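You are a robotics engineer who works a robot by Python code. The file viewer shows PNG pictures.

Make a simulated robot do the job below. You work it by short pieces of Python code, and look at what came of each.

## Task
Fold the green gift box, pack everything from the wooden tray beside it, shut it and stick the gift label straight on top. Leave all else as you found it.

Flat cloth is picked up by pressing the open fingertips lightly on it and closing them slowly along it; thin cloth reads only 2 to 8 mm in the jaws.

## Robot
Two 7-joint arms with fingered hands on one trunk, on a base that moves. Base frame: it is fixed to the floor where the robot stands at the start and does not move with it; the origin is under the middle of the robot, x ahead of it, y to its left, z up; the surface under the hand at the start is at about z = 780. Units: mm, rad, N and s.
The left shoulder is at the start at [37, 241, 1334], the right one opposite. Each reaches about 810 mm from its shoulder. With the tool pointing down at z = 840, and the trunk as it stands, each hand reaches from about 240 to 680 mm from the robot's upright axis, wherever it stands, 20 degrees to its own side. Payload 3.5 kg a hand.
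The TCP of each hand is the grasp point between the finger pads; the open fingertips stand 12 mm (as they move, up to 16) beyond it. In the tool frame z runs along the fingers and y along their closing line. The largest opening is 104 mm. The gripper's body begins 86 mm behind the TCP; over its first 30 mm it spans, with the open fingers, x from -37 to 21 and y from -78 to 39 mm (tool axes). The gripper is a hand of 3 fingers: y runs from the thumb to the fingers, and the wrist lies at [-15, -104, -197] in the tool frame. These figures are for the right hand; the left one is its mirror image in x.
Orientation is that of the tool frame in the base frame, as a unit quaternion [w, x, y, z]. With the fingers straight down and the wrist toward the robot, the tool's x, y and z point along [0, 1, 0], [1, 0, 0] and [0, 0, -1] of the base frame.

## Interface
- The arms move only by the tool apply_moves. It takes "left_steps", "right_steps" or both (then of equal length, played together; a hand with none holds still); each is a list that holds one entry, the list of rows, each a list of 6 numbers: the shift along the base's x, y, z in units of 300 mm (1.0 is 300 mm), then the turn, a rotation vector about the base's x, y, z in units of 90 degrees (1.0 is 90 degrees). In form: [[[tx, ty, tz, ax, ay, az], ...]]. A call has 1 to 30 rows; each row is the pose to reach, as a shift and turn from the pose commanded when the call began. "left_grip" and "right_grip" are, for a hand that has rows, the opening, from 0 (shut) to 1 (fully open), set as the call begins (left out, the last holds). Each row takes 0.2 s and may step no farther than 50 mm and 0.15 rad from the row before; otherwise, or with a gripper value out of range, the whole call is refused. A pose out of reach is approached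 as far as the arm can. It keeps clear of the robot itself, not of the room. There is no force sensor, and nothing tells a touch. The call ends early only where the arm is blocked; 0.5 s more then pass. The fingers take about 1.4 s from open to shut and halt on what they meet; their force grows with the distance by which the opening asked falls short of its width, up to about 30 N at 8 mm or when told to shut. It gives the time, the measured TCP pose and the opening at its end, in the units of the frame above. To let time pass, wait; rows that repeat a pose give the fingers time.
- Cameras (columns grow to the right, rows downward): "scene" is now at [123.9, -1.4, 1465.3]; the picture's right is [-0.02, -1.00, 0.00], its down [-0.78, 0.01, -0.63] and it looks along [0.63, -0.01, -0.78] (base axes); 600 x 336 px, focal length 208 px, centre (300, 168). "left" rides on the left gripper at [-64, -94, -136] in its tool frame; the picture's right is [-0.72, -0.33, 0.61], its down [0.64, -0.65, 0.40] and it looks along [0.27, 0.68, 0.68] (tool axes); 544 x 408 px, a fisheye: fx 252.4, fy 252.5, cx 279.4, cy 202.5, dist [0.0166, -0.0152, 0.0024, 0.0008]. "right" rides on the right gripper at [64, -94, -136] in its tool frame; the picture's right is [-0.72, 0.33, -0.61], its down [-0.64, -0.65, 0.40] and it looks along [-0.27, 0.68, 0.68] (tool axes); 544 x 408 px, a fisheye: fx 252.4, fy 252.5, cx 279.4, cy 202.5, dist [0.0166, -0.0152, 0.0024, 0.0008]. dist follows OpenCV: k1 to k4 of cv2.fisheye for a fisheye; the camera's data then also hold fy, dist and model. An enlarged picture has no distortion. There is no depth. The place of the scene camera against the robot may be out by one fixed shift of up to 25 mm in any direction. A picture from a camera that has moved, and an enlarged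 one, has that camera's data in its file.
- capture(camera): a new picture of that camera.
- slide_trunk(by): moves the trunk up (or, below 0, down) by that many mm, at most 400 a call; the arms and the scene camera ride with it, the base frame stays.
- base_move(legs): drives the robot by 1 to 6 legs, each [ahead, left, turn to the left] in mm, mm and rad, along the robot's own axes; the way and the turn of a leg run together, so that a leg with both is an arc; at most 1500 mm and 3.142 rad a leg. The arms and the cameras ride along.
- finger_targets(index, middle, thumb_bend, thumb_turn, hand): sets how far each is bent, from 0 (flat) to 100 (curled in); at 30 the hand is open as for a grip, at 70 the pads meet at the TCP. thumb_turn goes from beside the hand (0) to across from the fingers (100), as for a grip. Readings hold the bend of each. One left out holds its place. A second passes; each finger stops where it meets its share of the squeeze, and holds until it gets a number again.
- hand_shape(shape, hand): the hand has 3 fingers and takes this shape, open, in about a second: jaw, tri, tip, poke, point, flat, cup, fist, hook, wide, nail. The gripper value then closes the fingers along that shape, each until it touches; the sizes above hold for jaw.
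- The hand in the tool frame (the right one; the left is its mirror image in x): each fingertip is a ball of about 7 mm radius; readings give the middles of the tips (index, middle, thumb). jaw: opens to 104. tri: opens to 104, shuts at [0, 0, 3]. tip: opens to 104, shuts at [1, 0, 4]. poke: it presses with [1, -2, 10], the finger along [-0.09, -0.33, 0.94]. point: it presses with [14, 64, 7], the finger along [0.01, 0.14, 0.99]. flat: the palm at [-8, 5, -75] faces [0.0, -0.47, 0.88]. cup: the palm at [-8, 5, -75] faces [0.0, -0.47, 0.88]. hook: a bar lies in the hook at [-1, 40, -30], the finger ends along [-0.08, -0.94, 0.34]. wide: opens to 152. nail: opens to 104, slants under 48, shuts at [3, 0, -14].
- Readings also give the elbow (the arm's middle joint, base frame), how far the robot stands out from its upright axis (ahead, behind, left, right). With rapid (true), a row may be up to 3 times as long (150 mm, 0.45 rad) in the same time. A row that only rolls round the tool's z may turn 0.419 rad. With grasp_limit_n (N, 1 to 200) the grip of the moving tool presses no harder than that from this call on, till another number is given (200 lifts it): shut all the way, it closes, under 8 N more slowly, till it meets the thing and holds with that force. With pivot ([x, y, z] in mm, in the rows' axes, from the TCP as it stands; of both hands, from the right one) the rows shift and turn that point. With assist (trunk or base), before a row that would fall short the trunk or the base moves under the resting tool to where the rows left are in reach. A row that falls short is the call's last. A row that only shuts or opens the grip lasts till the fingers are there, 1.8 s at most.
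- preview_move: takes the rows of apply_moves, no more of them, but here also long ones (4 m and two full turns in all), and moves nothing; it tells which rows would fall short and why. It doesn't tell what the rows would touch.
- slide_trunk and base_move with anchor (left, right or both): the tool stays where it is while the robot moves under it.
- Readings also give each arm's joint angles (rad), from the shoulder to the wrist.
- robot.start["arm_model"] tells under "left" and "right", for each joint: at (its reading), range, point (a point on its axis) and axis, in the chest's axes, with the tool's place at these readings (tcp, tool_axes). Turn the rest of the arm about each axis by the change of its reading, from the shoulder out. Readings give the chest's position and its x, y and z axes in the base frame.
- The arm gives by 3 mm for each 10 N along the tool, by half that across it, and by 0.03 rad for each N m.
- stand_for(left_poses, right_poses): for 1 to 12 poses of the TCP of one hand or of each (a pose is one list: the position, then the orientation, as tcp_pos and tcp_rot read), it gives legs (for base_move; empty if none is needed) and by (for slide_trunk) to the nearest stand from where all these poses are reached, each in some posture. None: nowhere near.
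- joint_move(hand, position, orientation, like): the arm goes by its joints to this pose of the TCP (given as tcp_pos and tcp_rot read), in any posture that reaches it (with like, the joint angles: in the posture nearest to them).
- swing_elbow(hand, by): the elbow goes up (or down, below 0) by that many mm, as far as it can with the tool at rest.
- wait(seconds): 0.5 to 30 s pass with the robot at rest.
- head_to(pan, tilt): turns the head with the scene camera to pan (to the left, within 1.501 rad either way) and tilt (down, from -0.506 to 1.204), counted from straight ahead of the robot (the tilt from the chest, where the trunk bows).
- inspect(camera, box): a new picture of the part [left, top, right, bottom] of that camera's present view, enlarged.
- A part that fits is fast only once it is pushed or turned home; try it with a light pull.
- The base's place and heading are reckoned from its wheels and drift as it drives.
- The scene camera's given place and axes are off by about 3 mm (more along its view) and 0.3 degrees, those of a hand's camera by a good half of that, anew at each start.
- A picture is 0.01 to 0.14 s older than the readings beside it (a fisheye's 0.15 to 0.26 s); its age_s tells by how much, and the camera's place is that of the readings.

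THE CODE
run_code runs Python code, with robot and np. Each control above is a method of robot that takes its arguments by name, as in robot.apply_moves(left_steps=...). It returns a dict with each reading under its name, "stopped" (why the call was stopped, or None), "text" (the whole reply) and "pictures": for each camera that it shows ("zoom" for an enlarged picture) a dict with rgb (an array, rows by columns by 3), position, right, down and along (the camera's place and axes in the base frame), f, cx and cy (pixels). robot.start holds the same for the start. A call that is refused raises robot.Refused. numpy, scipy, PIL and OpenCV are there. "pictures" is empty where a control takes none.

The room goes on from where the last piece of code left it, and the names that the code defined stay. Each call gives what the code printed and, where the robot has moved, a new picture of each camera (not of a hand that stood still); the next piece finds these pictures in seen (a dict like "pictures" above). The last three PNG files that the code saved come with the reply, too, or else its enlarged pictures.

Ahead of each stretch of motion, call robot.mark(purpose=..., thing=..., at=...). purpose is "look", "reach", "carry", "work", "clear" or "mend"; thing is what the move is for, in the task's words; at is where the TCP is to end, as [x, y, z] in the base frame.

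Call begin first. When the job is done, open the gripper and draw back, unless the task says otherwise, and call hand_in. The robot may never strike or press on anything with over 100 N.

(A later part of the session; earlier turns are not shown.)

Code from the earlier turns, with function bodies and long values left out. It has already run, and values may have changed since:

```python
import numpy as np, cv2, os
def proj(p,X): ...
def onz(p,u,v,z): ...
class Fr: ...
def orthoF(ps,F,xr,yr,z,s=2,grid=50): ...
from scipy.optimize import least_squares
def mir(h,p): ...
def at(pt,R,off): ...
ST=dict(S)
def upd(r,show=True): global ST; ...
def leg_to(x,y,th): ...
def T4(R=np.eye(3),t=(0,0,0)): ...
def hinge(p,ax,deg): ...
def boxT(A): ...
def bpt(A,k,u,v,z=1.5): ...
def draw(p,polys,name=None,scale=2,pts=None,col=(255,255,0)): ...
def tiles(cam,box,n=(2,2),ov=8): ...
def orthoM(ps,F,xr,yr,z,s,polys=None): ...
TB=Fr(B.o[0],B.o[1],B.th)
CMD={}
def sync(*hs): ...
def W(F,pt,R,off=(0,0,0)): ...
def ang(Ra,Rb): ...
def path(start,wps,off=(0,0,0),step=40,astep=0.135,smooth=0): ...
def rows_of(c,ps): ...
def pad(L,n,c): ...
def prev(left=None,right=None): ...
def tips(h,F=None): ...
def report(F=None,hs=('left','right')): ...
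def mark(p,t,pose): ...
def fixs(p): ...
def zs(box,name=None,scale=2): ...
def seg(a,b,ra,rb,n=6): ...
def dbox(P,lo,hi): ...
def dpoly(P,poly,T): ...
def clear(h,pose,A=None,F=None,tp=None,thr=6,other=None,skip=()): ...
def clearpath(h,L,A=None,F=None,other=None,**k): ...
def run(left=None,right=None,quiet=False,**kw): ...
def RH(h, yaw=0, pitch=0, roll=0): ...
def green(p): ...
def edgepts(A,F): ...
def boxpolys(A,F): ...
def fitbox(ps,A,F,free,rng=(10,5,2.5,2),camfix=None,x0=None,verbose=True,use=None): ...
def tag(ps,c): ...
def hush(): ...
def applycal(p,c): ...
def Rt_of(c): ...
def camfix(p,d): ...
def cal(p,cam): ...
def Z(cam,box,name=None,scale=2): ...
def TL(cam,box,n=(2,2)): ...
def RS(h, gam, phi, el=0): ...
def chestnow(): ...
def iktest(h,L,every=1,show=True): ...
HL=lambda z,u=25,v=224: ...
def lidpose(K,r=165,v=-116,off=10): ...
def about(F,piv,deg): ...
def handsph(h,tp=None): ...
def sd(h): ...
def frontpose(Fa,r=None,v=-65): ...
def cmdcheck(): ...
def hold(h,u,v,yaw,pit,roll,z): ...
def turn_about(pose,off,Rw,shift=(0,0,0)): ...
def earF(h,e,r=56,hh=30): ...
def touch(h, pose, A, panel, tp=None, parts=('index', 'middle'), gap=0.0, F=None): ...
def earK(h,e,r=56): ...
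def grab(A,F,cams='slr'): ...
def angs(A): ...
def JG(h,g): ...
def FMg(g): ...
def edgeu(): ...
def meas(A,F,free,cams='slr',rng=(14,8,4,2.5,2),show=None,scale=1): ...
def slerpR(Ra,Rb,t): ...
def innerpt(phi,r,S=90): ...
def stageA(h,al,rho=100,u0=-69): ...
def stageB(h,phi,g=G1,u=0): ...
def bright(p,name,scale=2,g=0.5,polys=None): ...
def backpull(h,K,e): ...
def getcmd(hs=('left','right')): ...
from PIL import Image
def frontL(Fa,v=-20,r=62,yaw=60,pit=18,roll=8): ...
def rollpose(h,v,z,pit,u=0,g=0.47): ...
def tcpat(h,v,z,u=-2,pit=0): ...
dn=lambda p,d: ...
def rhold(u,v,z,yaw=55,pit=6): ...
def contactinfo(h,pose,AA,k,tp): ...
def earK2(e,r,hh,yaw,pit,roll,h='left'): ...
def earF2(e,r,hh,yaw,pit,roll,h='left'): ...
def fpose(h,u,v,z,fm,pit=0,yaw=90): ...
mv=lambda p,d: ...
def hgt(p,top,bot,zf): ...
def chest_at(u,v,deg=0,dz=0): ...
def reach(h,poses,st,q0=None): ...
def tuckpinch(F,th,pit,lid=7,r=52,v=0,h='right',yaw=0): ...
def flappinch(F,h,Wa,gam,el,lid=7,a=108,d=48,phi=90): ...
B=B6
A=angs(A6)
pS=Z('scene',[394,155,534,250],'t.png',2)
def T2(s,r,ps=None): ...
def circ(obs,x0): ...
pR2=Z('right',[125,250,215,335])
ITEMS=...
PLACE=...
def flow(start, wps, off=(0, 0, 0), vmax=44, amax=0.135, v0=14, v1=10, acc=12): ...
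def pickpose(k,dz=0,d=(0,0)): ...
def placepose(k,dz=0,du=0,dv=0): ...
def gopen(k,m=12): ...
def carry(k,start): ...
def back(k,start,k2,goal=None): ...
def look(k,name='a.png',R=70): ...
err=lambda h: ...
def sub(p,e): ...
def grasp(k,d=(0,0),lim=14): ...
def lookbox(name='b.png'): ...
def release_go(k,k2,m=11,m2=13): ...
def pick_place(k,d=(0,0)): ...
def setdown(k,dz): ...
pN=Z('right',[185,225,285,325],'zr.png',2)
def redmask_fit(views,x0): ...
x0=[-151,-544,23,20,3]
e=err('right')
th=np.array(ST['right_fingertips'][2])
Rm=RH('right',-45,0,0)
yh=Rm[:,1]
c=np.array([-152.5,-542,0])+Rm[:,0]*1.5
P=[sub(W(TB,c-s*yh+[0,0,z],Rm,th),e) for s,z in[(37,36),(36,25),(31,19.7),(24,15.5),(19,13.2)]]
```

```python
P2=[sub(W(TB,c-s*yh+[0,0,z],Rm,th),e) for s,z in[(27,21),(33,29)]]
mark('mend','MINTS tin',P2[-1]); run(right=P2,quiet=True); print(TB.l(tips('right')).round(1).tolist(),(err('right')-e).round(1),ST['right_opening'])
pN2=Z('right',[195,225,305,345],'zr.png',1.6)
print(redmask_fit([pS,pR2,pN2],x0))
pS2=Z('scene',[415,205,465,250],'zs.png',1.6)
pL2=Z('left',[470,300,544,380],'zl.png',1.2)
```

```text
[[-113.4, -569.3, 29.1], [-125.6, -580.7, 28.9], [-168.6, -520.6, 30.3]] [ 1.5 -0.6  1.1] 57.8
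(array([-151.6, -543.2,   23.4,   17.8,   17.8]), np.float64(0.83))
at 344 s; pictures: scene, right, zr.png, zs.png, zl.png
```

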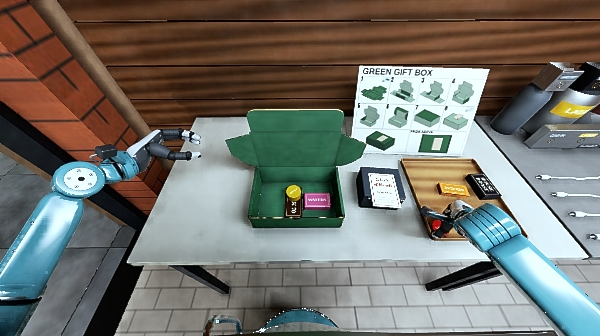

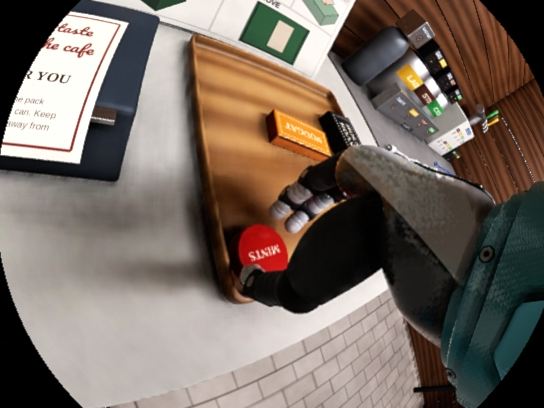

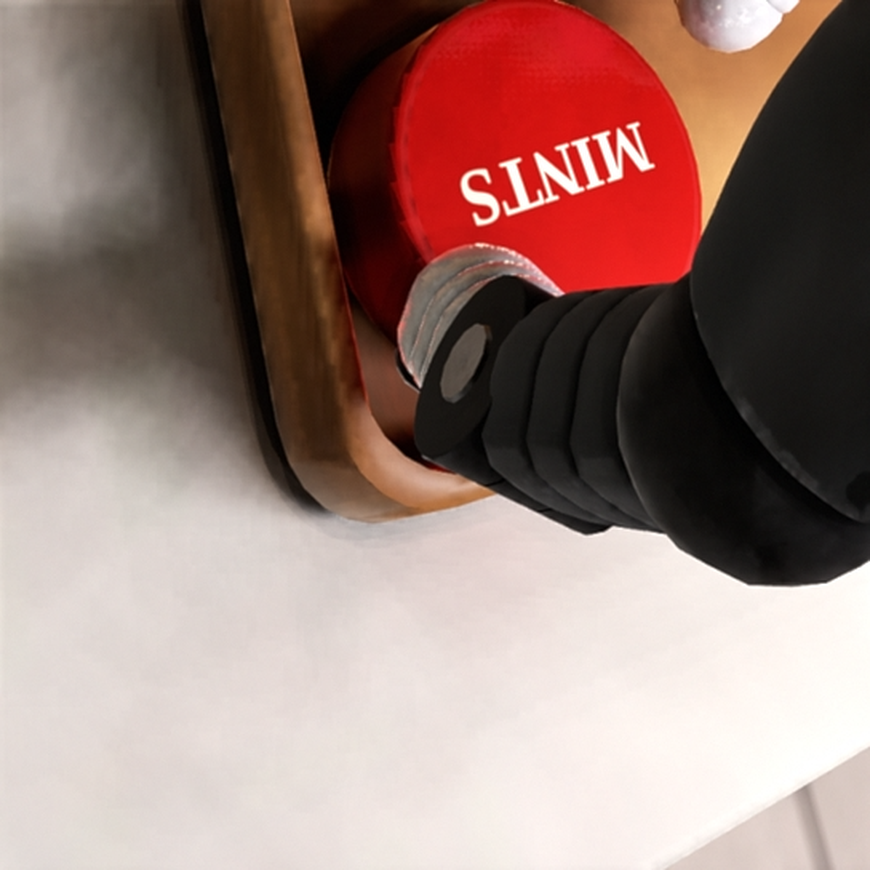

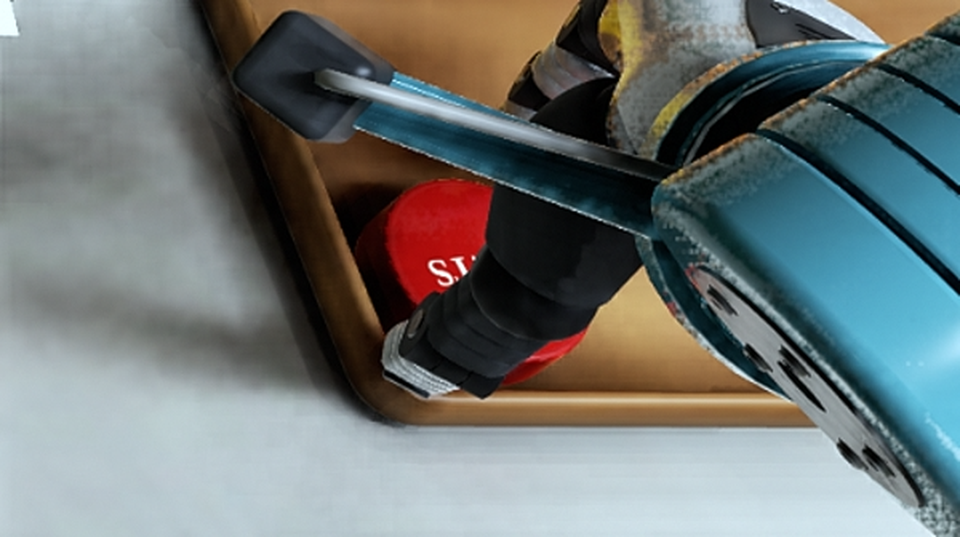

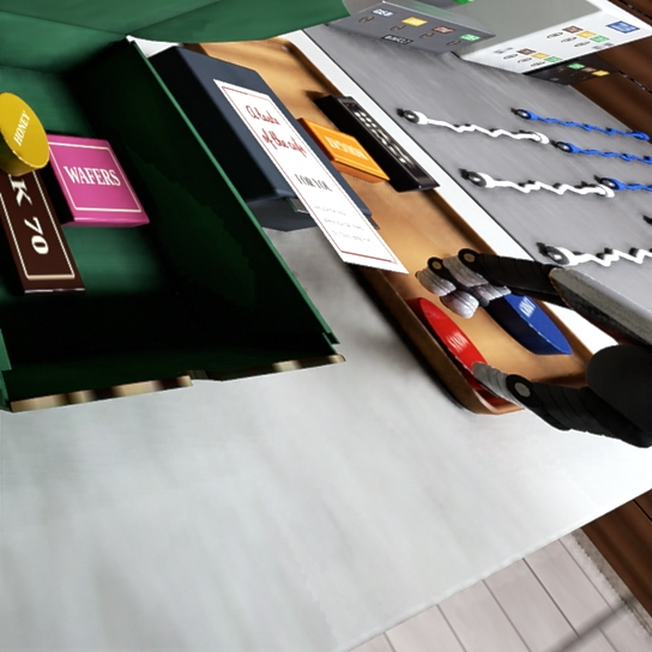

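```python
pN3=Z('right',[200,205,310,315]); pS3=Z('scene',[394,152,534,250],'t.png',2)
Image.fromarray(np.hstack([orthoF([pN3],TB,(-200,-105),(-595,-500),18,s=6,grid=10),orthoF([pS2],TB,(-200,-105),(-595,-500),18,s=6,grid=10)])).save('a.png')
Image.fromarray(np.hstack([orthoF([p],TB,(-200,130),(-800,-490),21,s=2.2,grid=50) for p in (pS,pS3)])).save('b.png')
```

```text
at 344 s; pictures: t.png, a.png, b.png
```

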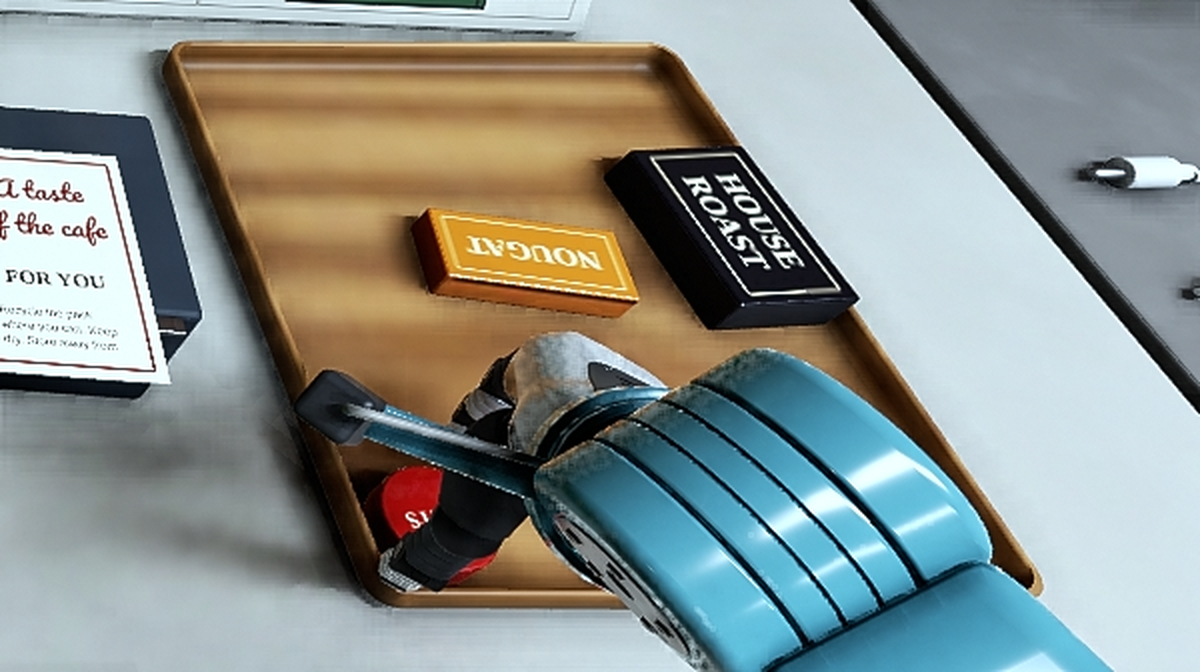

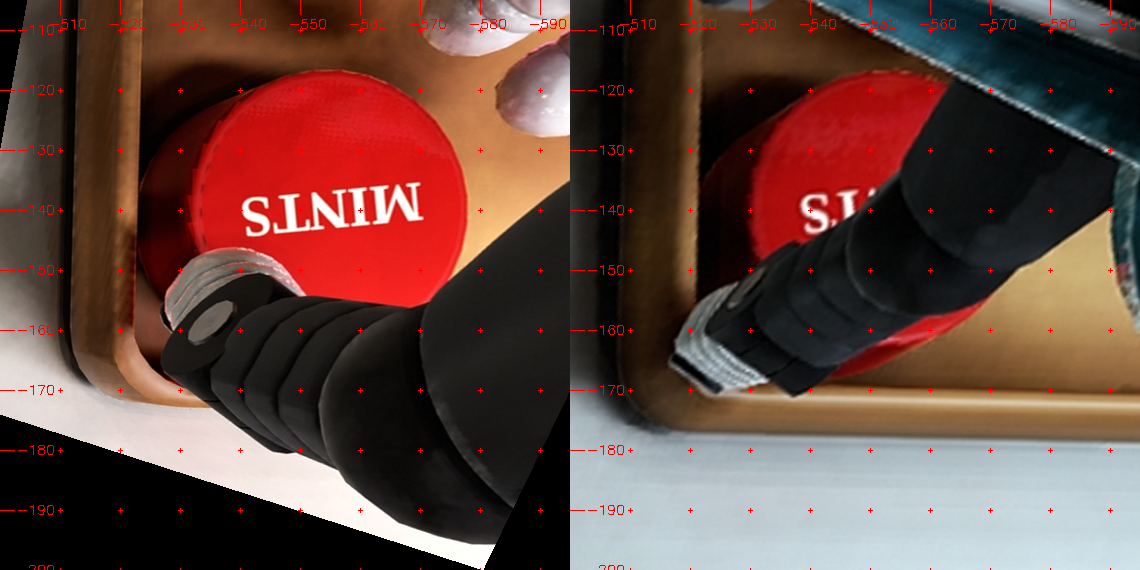

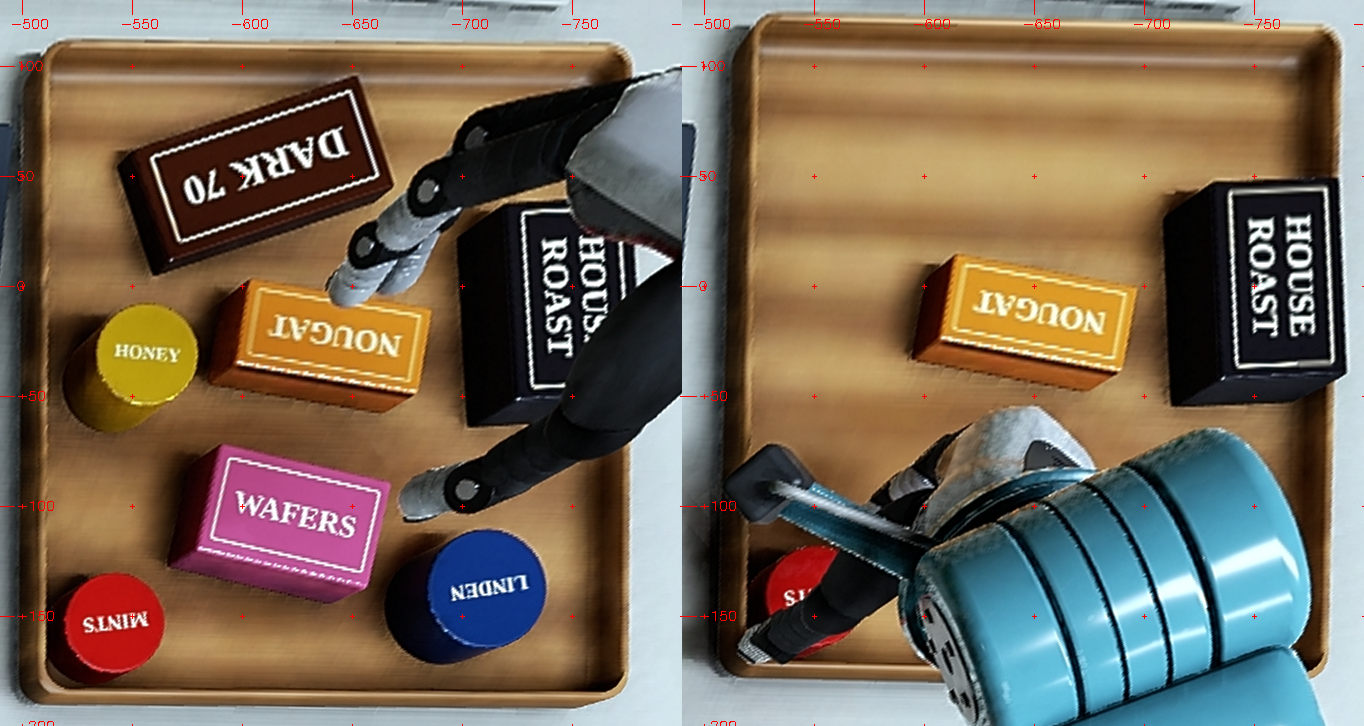

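```python
e=err('right')-[0,0,0.5]; th=np.array(ST['right_fingertips'][2]); c=np.array([-139.5,-554,0])
P=[sub(W(TB,c-s*yh+[0,0,z],Rm,th),e) for s,z in[(40,35),(9,33),(8,28.5),(8,25.7),(3,25.7),(-2,25.7)]]
mark('mend','MINTS tin',P[-1]); run(right=P,quiet=True); print(TB.l(tips('right')).round(1).tolist(),(err('right')-e).round(1),ST['right_opening'])
pN4=Z('right',[190,225,310,345]); pS4=Z('scene',[415,205,465,250])
Image.fromarray(np.hstack([orthoF([pN4],TB,(-190,-95),(-600,-505),18,s=6,grid=10),orthoF([pS4],TB,(-190,-95),(-600,-505),18,s=6,grid=10)])).save('a.png')
```

```text
[[-83.3, -606.4, 28.4], [-95.5, -617.9, 28.3], [-144.6, -552.6, 29.3]] [-0.5 -2.2  3.9] 65.5
at 345 s; pictures: scene, right, a.png
```

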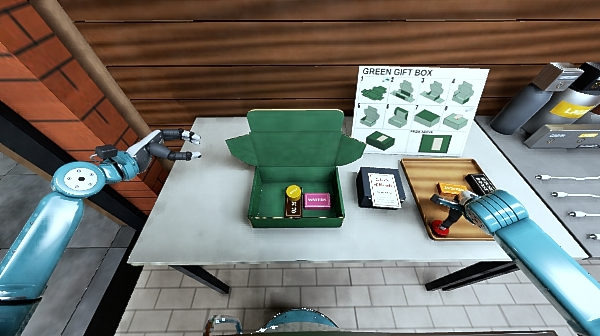

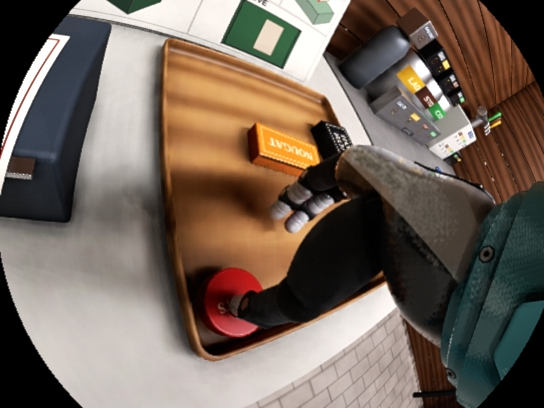

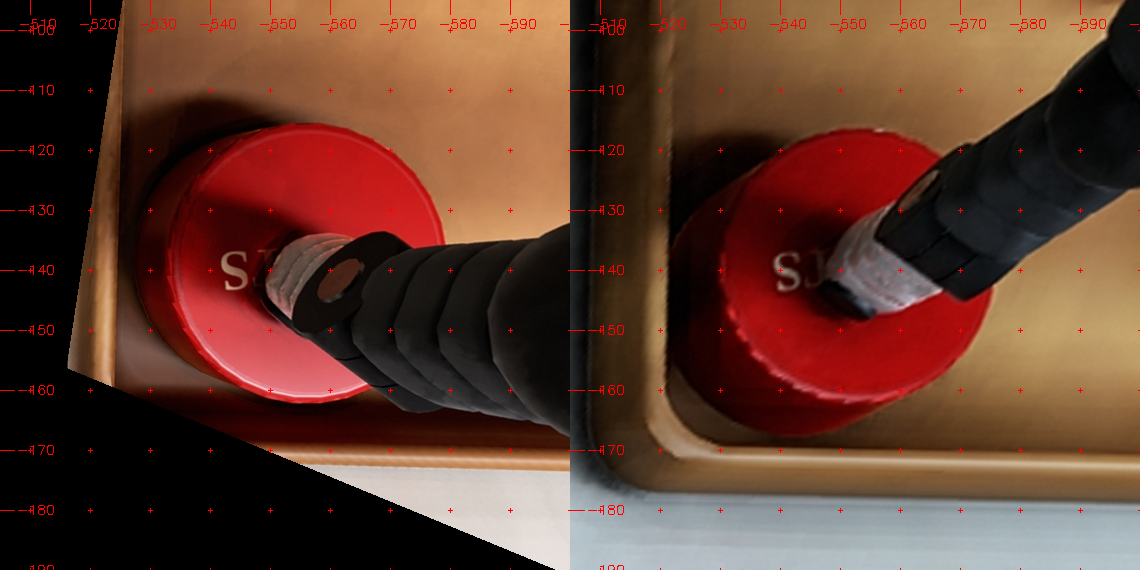

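```python
P=[sub(W(TB,c-s*yh+[0,0,z],Rm,th),e) for s,z in[(-2,28.0),(-6,28.2),(-10,28.2),(-10,28.2)]]
mark('mend','MINTS tin',P[-1]); run(right=P,quiet=True); print(TB.l(tips('right')).round(1).tolist(),(err('right')-e).round(1),ST['right_opening'])
pN4=Z('right',[180,225,310,365]); pS4=Z('scene',[415,205,465,250])
Image.fromarray(np.hstack([orthoF([pN4],TB,(-190,-95),(-600,-505),20,s=6,grid=10),orthoF([pS4],TB,(-190,-95),(-600,-505),18,s=6,grid=10)])).save('a.png')
```

```text
[[-77.7, -610.7, 28.6], [-89.8, -622.2, 28.4], [-136.8, -559.6, 29.3]] [-0.5 -0.9  1.4] 64.5
at 347 s; pictures: scene, right, a.png
```

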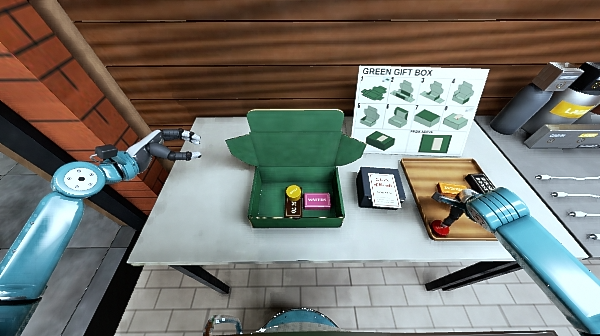

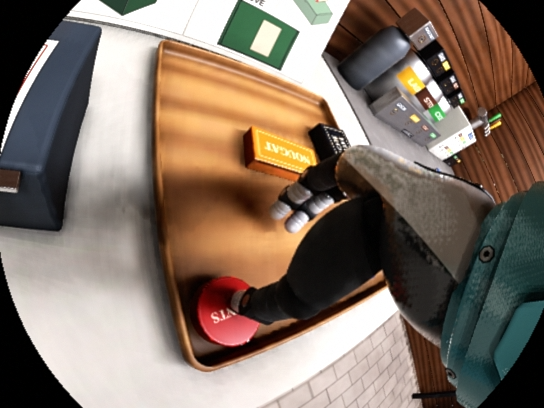

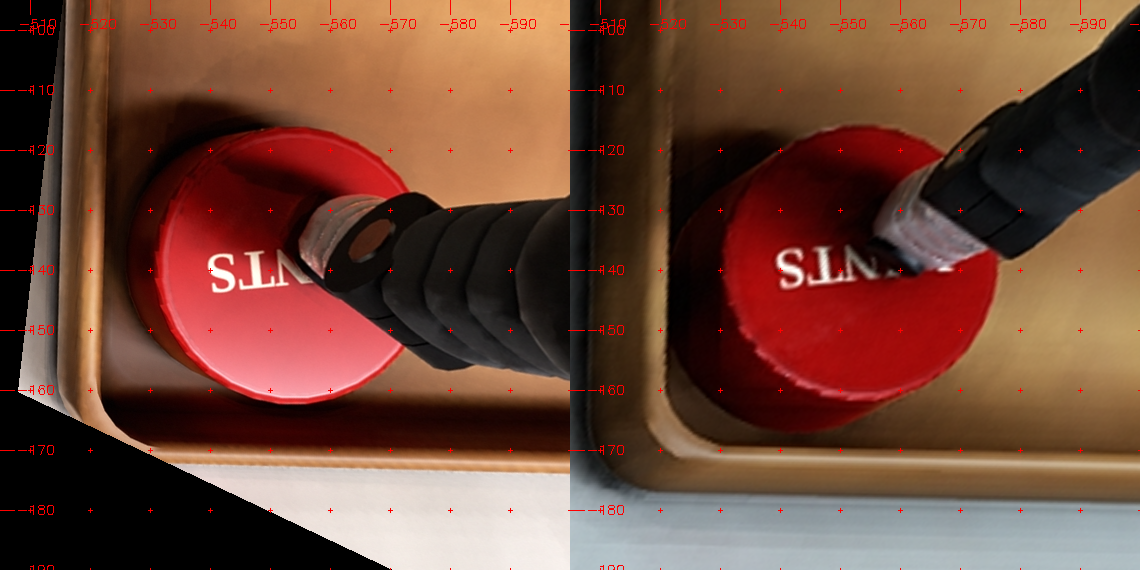

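```python
th=np.array([0.3,-39.3,3.0]); e=e+[0,0,0.0]
P=[sub(W(TB,c-s*yh+[0,0,z],Rm,th),e) for s,z in[(-4,33),(20,33.5),(35,32),(36,27.5),(34,25.6),(29,25.6),(23,25.6),(17,25.4),(12,25.2)]]
mark('mend','MINTS tin',P[-1]); run(right=P,quiet=True); print(TB.l(tips('right')).round(1).tolist(),(err('right')-e).round(1),ST['right_opening'])
pN4=Z('right',[180,205,310,355]); pS4=Z('scene',[415,205,465,250])
Image.fromarray(np.hstack([orthoF([pN4],TB,(-185,-90),(-605,-510),20,s=6,grid=10),orthoF([pS4],TB,(-185,-90),(-605,-510),18,s=6,grid=10)])).save('a.png')
```

```text
[[-89.3, -598.9, 25.7], [-101.4, -610.3, 25.6], [-149.5, -546.7, 26.6]] [-0.7 -1.4  1.3] 65.3
at 349 s; pictures: scene, right, a.png
```

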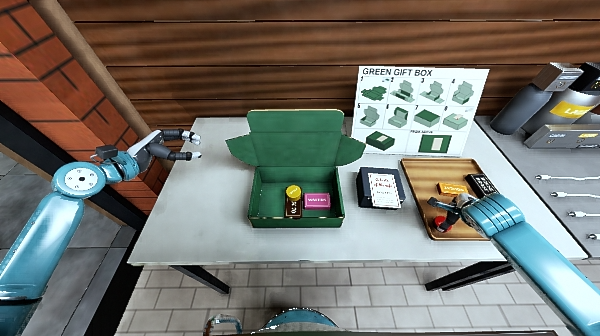

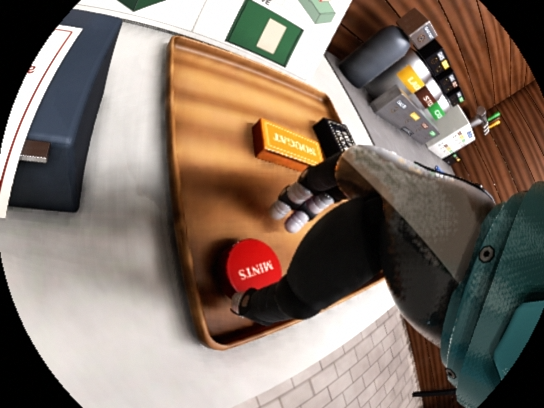

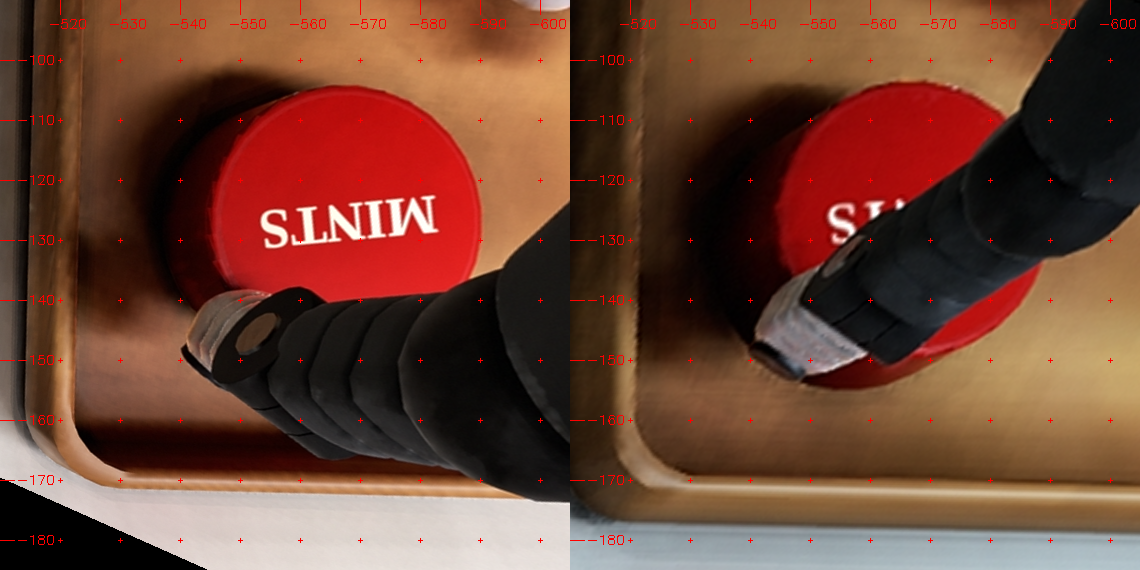

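```python
ITEMS['mints'].update(c=(-127+1.06+2,-567.3+1.06-2),zg=13.3,h=17.5)
k='mints'; e=err('right'); pk=sub(pickpose(k),e); L=[(pk[0]+[0,0,11],pk[1]),(pk[0]+[0,0,5],pk[1]),pk]
mark('reach',ITEMS[k]['name'],pk); run(right=L,quiet=True); print('down',TB.l(tips('right')).round(1).tolist(),(err('right')-e).round(1))
if (err('right')-e)[2]<3:
    run(right=[CMD['right']],right_grip=0.0,grasp_limit_n=14,quiet=True); print('shut',TB.l(tips('right')).round(1).tolist(),ST['right_opening'],ST['right_fingertips'])
Z('right',[190,170,330,330],'zr.png',1.2)
```

```text
down [[-89.8, -592.7, 14.6], [-101.9, -604.2, 14.5], [-150.0, -540.5, 15.5]] [ 2.4 -0.8  1.1]
shut [[-100.4, -581.7, 14.2], [-110.7, -595.5, 14.6], [-143.5, -546.8, 16.0]] 40.6 [[6.0, 23.9, 4.3], [-11.0, 26.4, 3.9], [0.2, -31.2, 2.3]]
at 351 s; pictures: scene, right, zr.png
```

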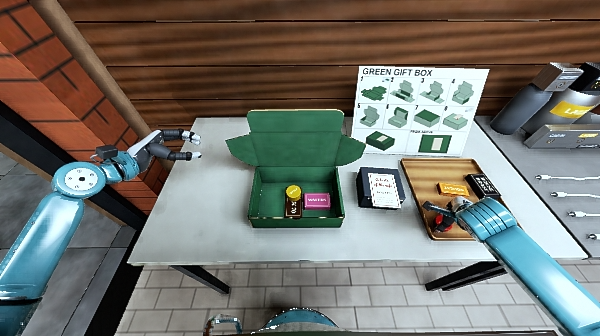

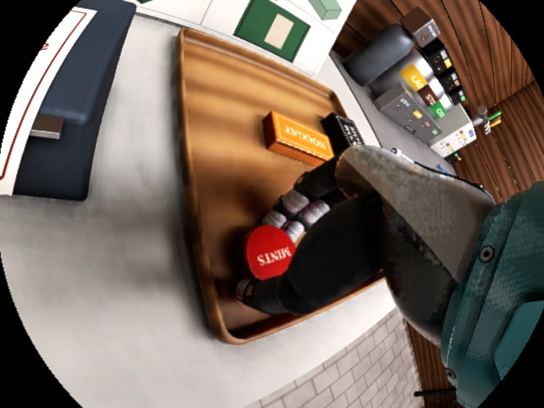

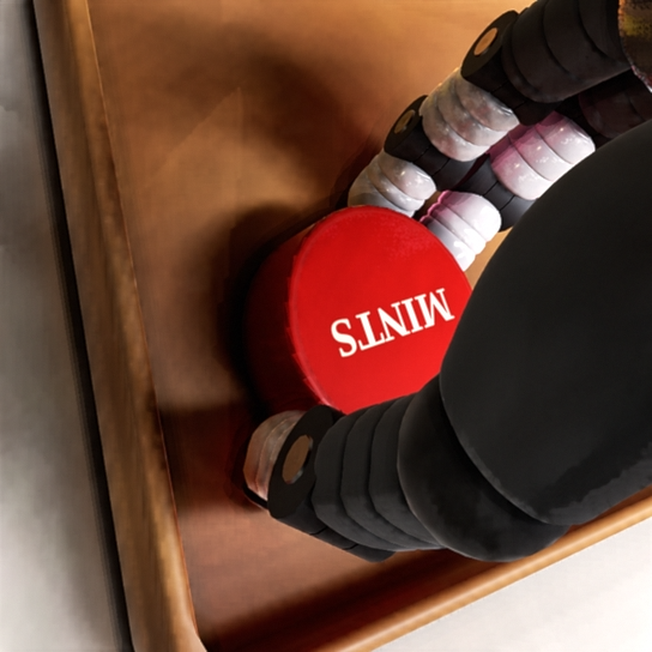

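```python
p=Z('scene',[245,160,350,232]); print('honey',B.l(onz(p,564/2,297/2,780+40)).round(1),'wafers',B.l(onz(p,786/2,373/2,780+25)).round(1))
PLACE['mints']=(-31,16.5,15.0,62)
L=carry(k,CMD['right']); clearpath('right',L,A,B,tp=JG('right',0.55),thr=6,skip=('base',))
mark('carry',ITEMS[k]['name'],L[-1]); run(right=L); print(B.l(L[-1][0]).round(1)); lookbox()
pS5=Z('scene',[394,152,534,250],'t.png',2)
```

```text
honey [17.5 12.7 40. ] wafers [ -3.1 -61.1  25. ]
right clearance {}
right tcp [-29.5  16.   32.3] err [ 1.5 -0.5  3. ] 0.005 tips [[-23.6, 40.0, 28.1], [-8.0, 33.1, 28.5], [-43.1, -9.6, 29.1]] open 37.1 bend [57.0, 56.0, 55.0, 100.0] q [0.65, 0.26, -0.96, 1.62, 0.67, -1.09, -0.14] elbow [-239. -303.  209.]
[-31.   16.5  29.3]
at 356 s; pictures: scene, right, b.png, t.png
```

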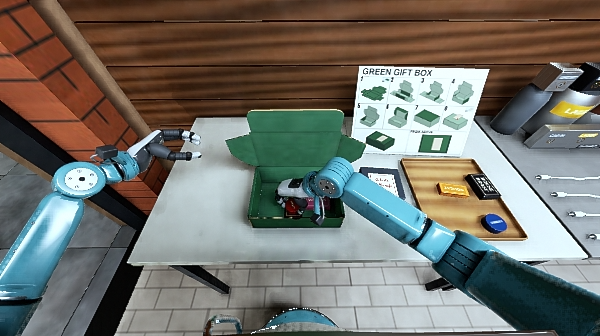

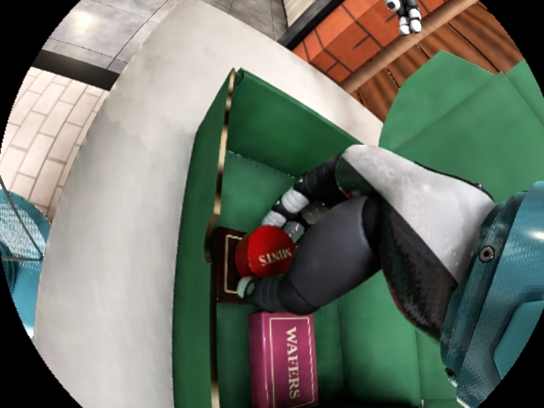

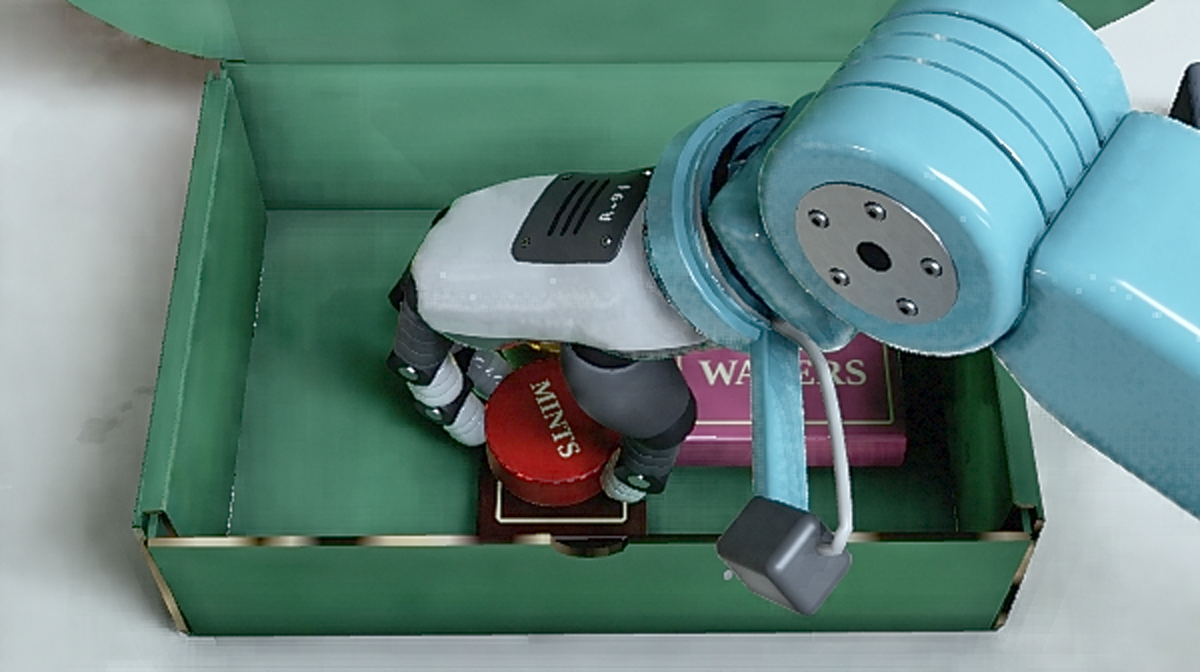

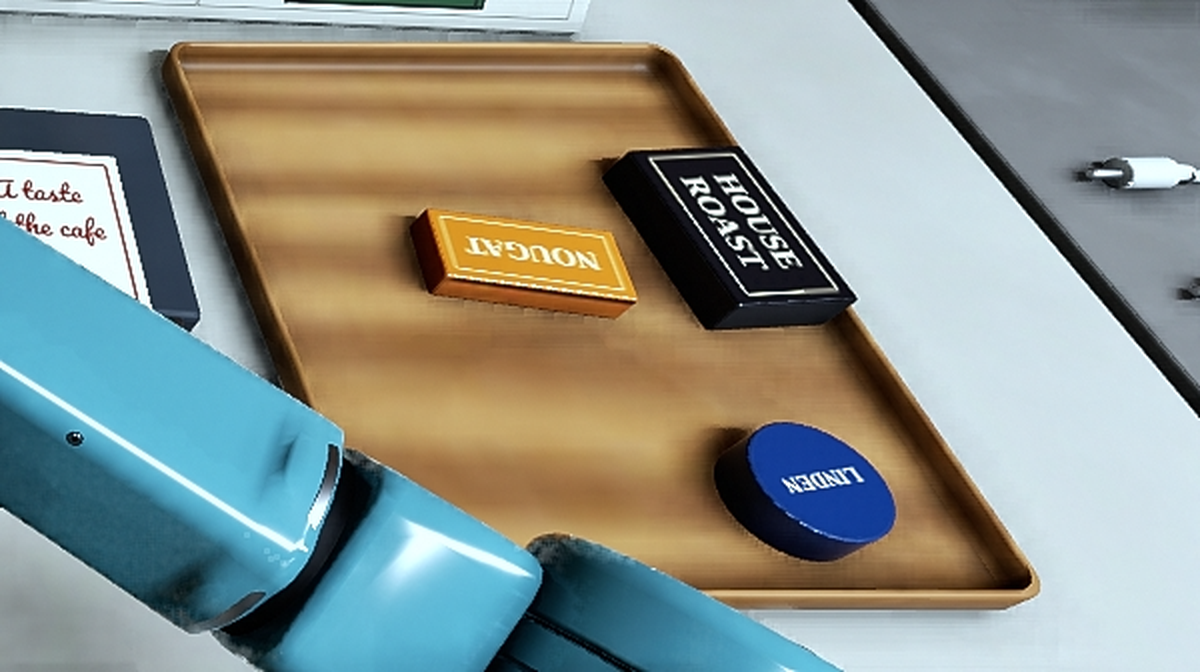

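```python
full=cal(robot.capture(camera='left')['pictures']['left'],'left'); uv=proj(full,B.w([-5,13,25]))[0]; print(uv)
pL=Z('left',[int(uv[0]-45),int(uv[1]-45),min(544,int(uv[0]+45)),min(408,int(uv[1]+45))]); bright(pL,'zl.png',1.5,0.6)
for kk,C,z in [('nougat',[(427,208),(612,231),(637,302),(447,277)],19.6),('roast',[(632,150),(741,146),(857,299),(741,302)],30.3)]:
    P=np.array([TB.l(onz(pS5,c_[0]/2,c_[1]/2,780+z)) for c_ in C]); e_=np.roll(P,-1,0)-P
    print(kk,P.mean(0).round(1),np.linalg.norm(e_,axis=1).round(1),np.degrees(np.arctan2(e_[:,1],e_[:,0])).round(1))
P=np.array([TB.l(onz(pS5,c_[0]/2,c_[1]/2,802.5)) for c_ in [(747,452),(790,421),(896,511),(856,544)]]); 
so=least_squares(lambda x:np.linalg.norm(P[:,:2]-x,axis=1)-27.3,[-127,-719]); print('linden',so.x,so.fun)
```

```text
[391.6 385.3]
nougat [ -11.2 -653.    19.6] [84.6 40.4 83.5 40.1] [-100.2  167.2   79.6  -11.3]
roast [  -1.6 -752.4   30.3] [55.3 87.8 53.9 87. ] [ -88.5 -178.5   90.6    2.5]
linden [-128.2 -718.3] [-0.2  0.4 -0.2  0.4]
at 356 s; pictures: zl.png
```

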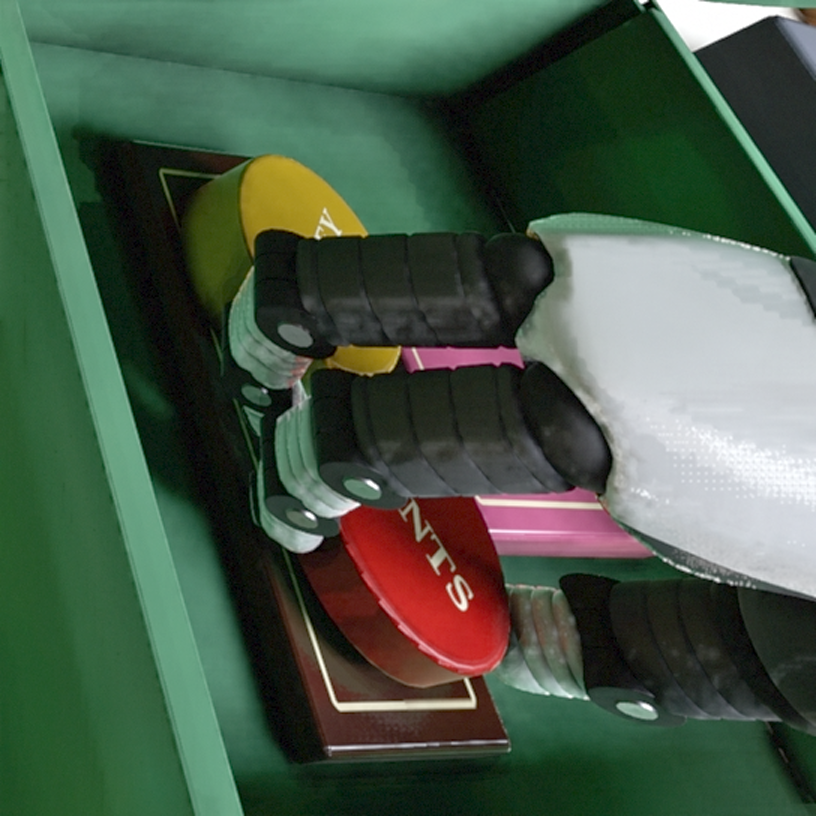

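```python
ITEMS['nougat'].update(c=(-11.3,-652.8),yaw=-10.4,w=39.5); ITEMS['roast'].update(c=(-1.6,-752.6),yaw=1.5); ITEMS['linden'].update(c=(-128.2,-718.5))
c_=CMD['right']; L=[mv(c_,[-2.5,0,-2.3])]; mark('carry','MINTS tin',L[-1]); run(right=L)
release_go('mints','nougat',m=10,m2=15)
```

```text
right tcp [-33.   16.1  28.5] err [ 0.5 -0.4  1.5] 0.005 tips [[-27.1, 40.1, 24.3], [-11.5, 33.2, 24.7], [-46.5, -9.5, 25.3]] open 37.7 bend [57.0, 56.0, 55.0, 100.0] q [0.64, 0.26, -0.96, 1.62, 0.66, -1.09, -0.14] elbow [-241. -302.  203.]
right tcp [  40.2 -509.8   55.5] err [ 1.7 -1.2  0.5] 0.004 tips [[76.3, -509.3, 52.0], [73.6, -526.3, 52.0], [4.3, -503.0, 51.8]] open 55.5 bend [49.0, 48.0, 49.0, 100.0] q [0.3, 0.96, -0.24, 1.44, 0.82, -0.87, 0.26] elbow [-344. -493.  288.]
at 361 s; pictures: scene, right, a.png, b.png
```

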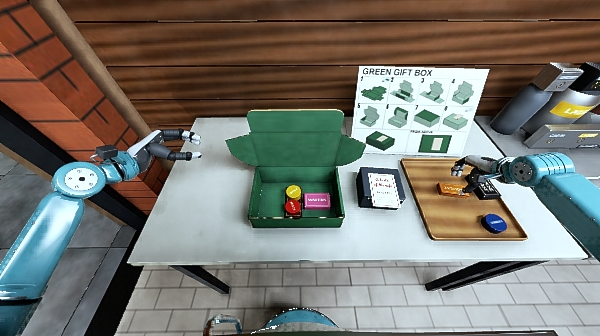

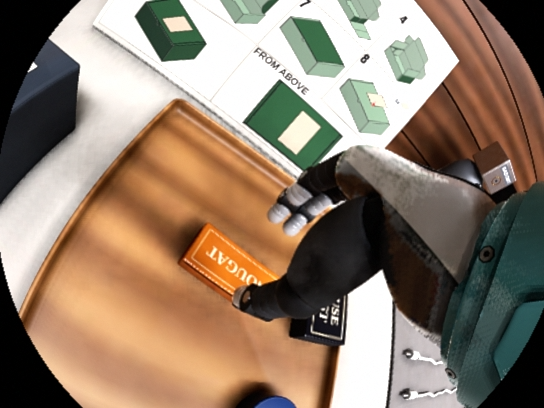

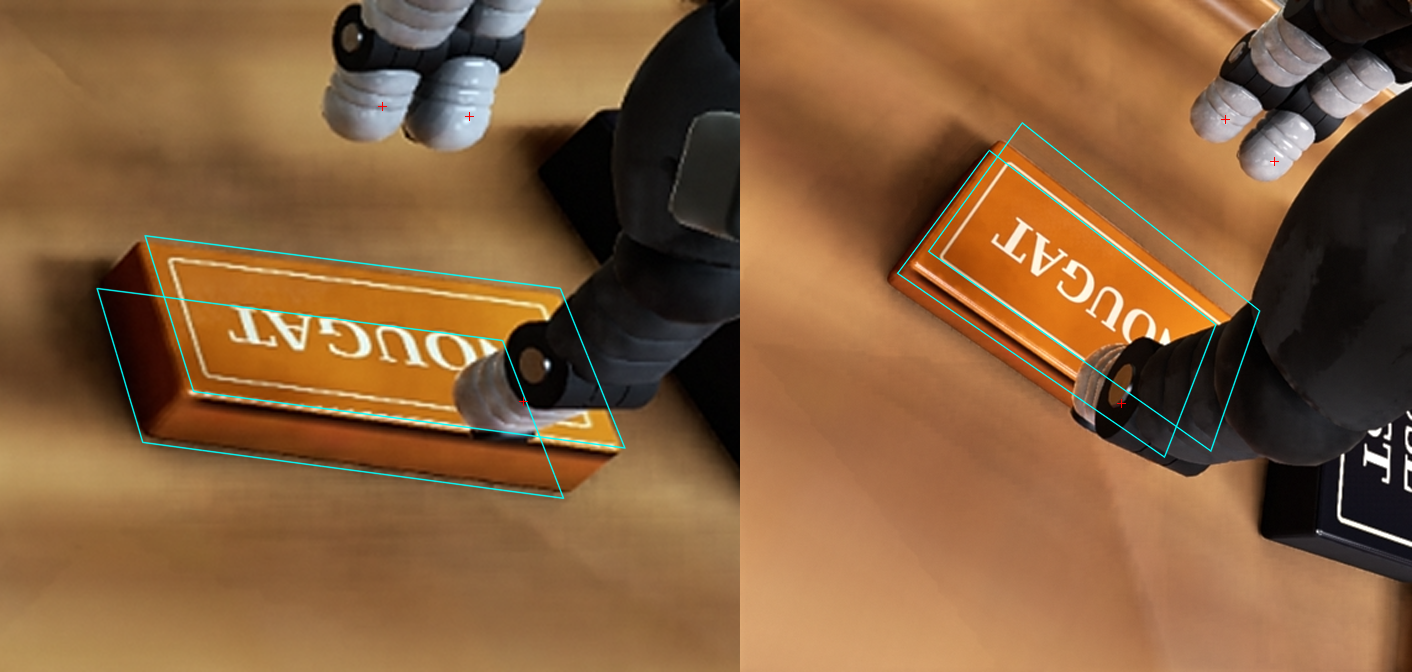

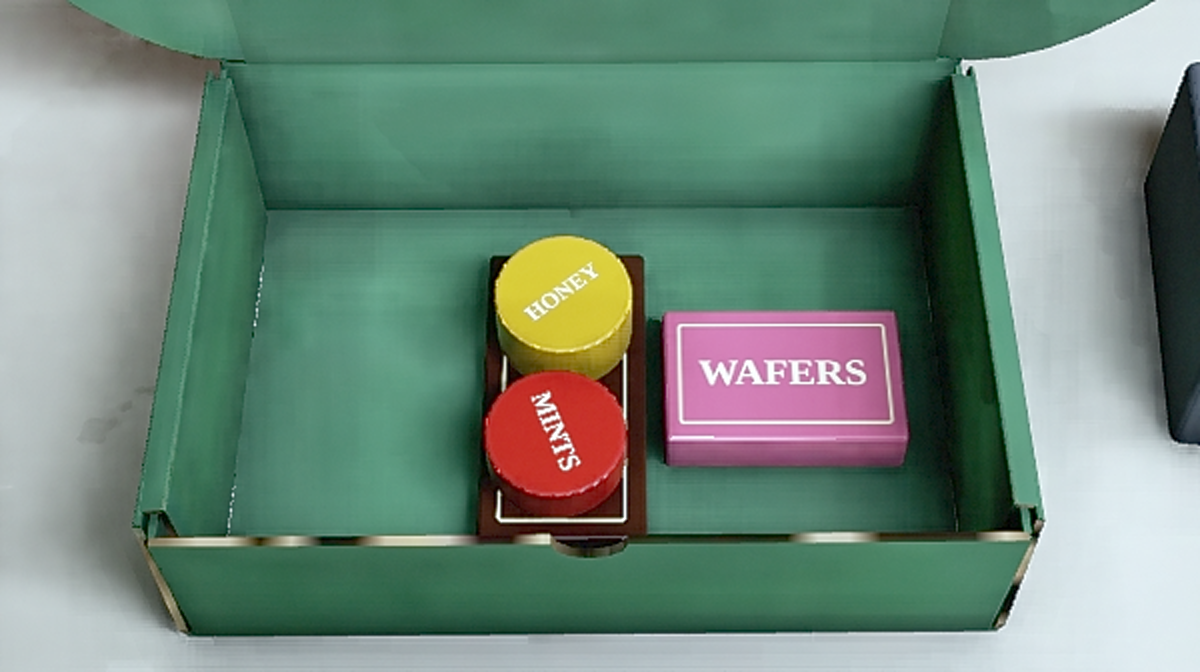

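```python
def pick_place(k,d=(0,0)):
    grasp(k,d); w=ITEMS[k]['w']
    if not (w-(7 if ITEMS[k]['l'] else 12)<ST['right_opening']<w+5): print('opening does not fit'); look(k); return
    ITEMS[k]['zg']=TB.l(np.array(ST['right_tcp_pos']))[2]-4
    L=carry(k,CMD['right']); mark('carry',ITEMS[k]['name'],L[-1]); run(right=L); print(B.l(L[-1][0]).round(1)); lookbox()
PLACE['nougat']=(-1.5,-60.5,23.0,0)
pick_place('nougat',(-2.5,0))
```

```text
down [[21.1, -652.1, 16.5], [18.3, -669.1, 16.5], [-50.8, -645.1, 16.3]] [-1.1  0.7  1. ]
shut [[8.6, -650.7, 15.9], [5.8, -666.9, 16.4], [-41.0, -646.7, 18.0]] 34.2 [58.0, 58.0, 55.0, 100.0] 363.6
right tcp [ -1.9 -61.1  39.2] err [-0.4 -0.6 -1. ] 0.007 tips [[20.9, -55.4, 34.9], [21.1, -71.9, 35.4], [-28.6, -60.5, 37.0]] open 33.1 bend [58.0, 58.0, 56.0, 100.0] q [0.52, 0.24, -0.91, 1.79, -0.04, -1.46, 0.95] elbow [-272. -299.  189.]
[ -1.5 -60.5  40.2]
at 367 s; pictures: scene, right, b.png
```

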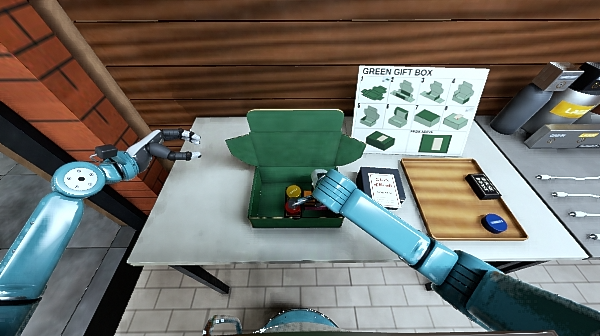

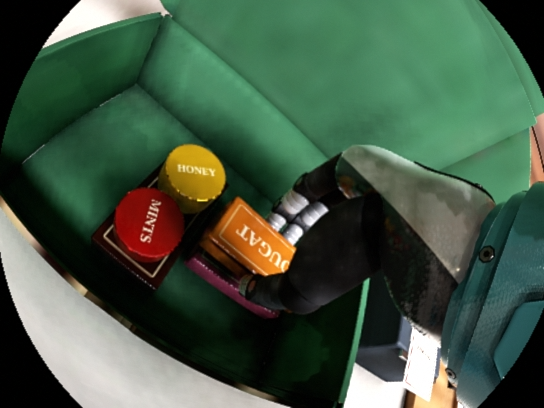

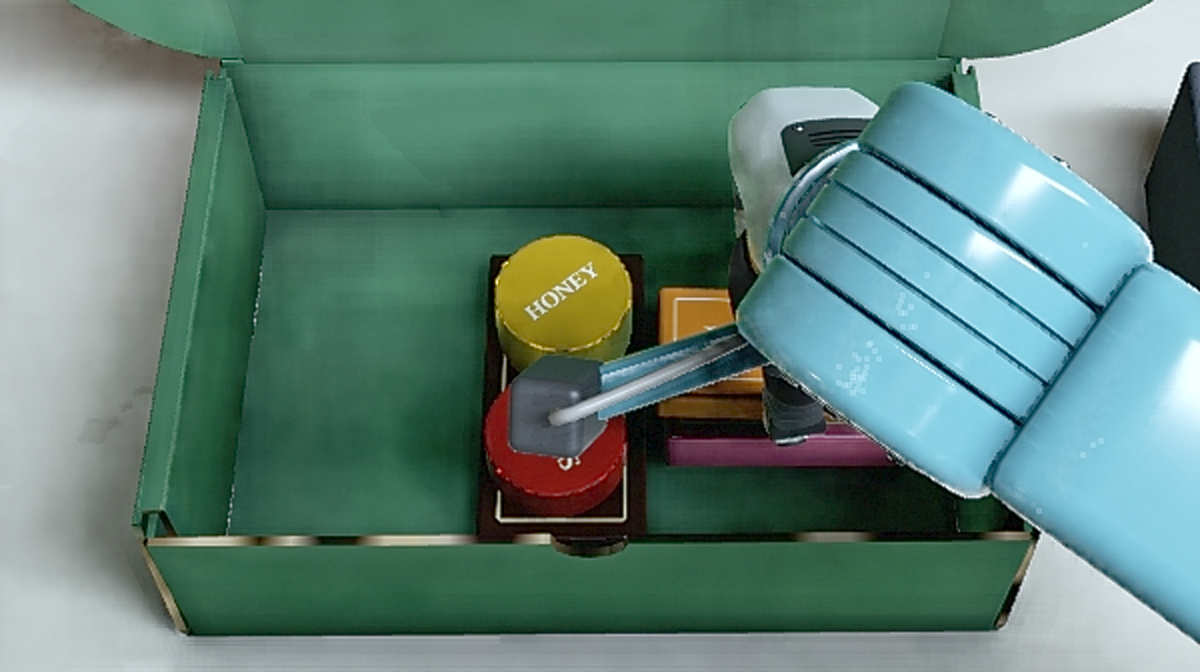

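```python
def sidelook(pt,r=35,name='zl.png'):
    full=cal(robot.capture(camera='left')['pictures']['left'],'left'); uv=proj(full,B.w(pt))[0]
    p=Z('left',[int(uv[0]-r),int(uv[1]-r),min(544,int(uv[0]+r)),min(408,int(uv[1]+r))]); bright(p,name,1.3,0.55); return p
sidelook([-10,-50,25]); bright(Z('right',[175,185,305,325]),'zr.png',1.3,0.55)
```

```text
at 367 s; pictures: zl.png, zr.png
```

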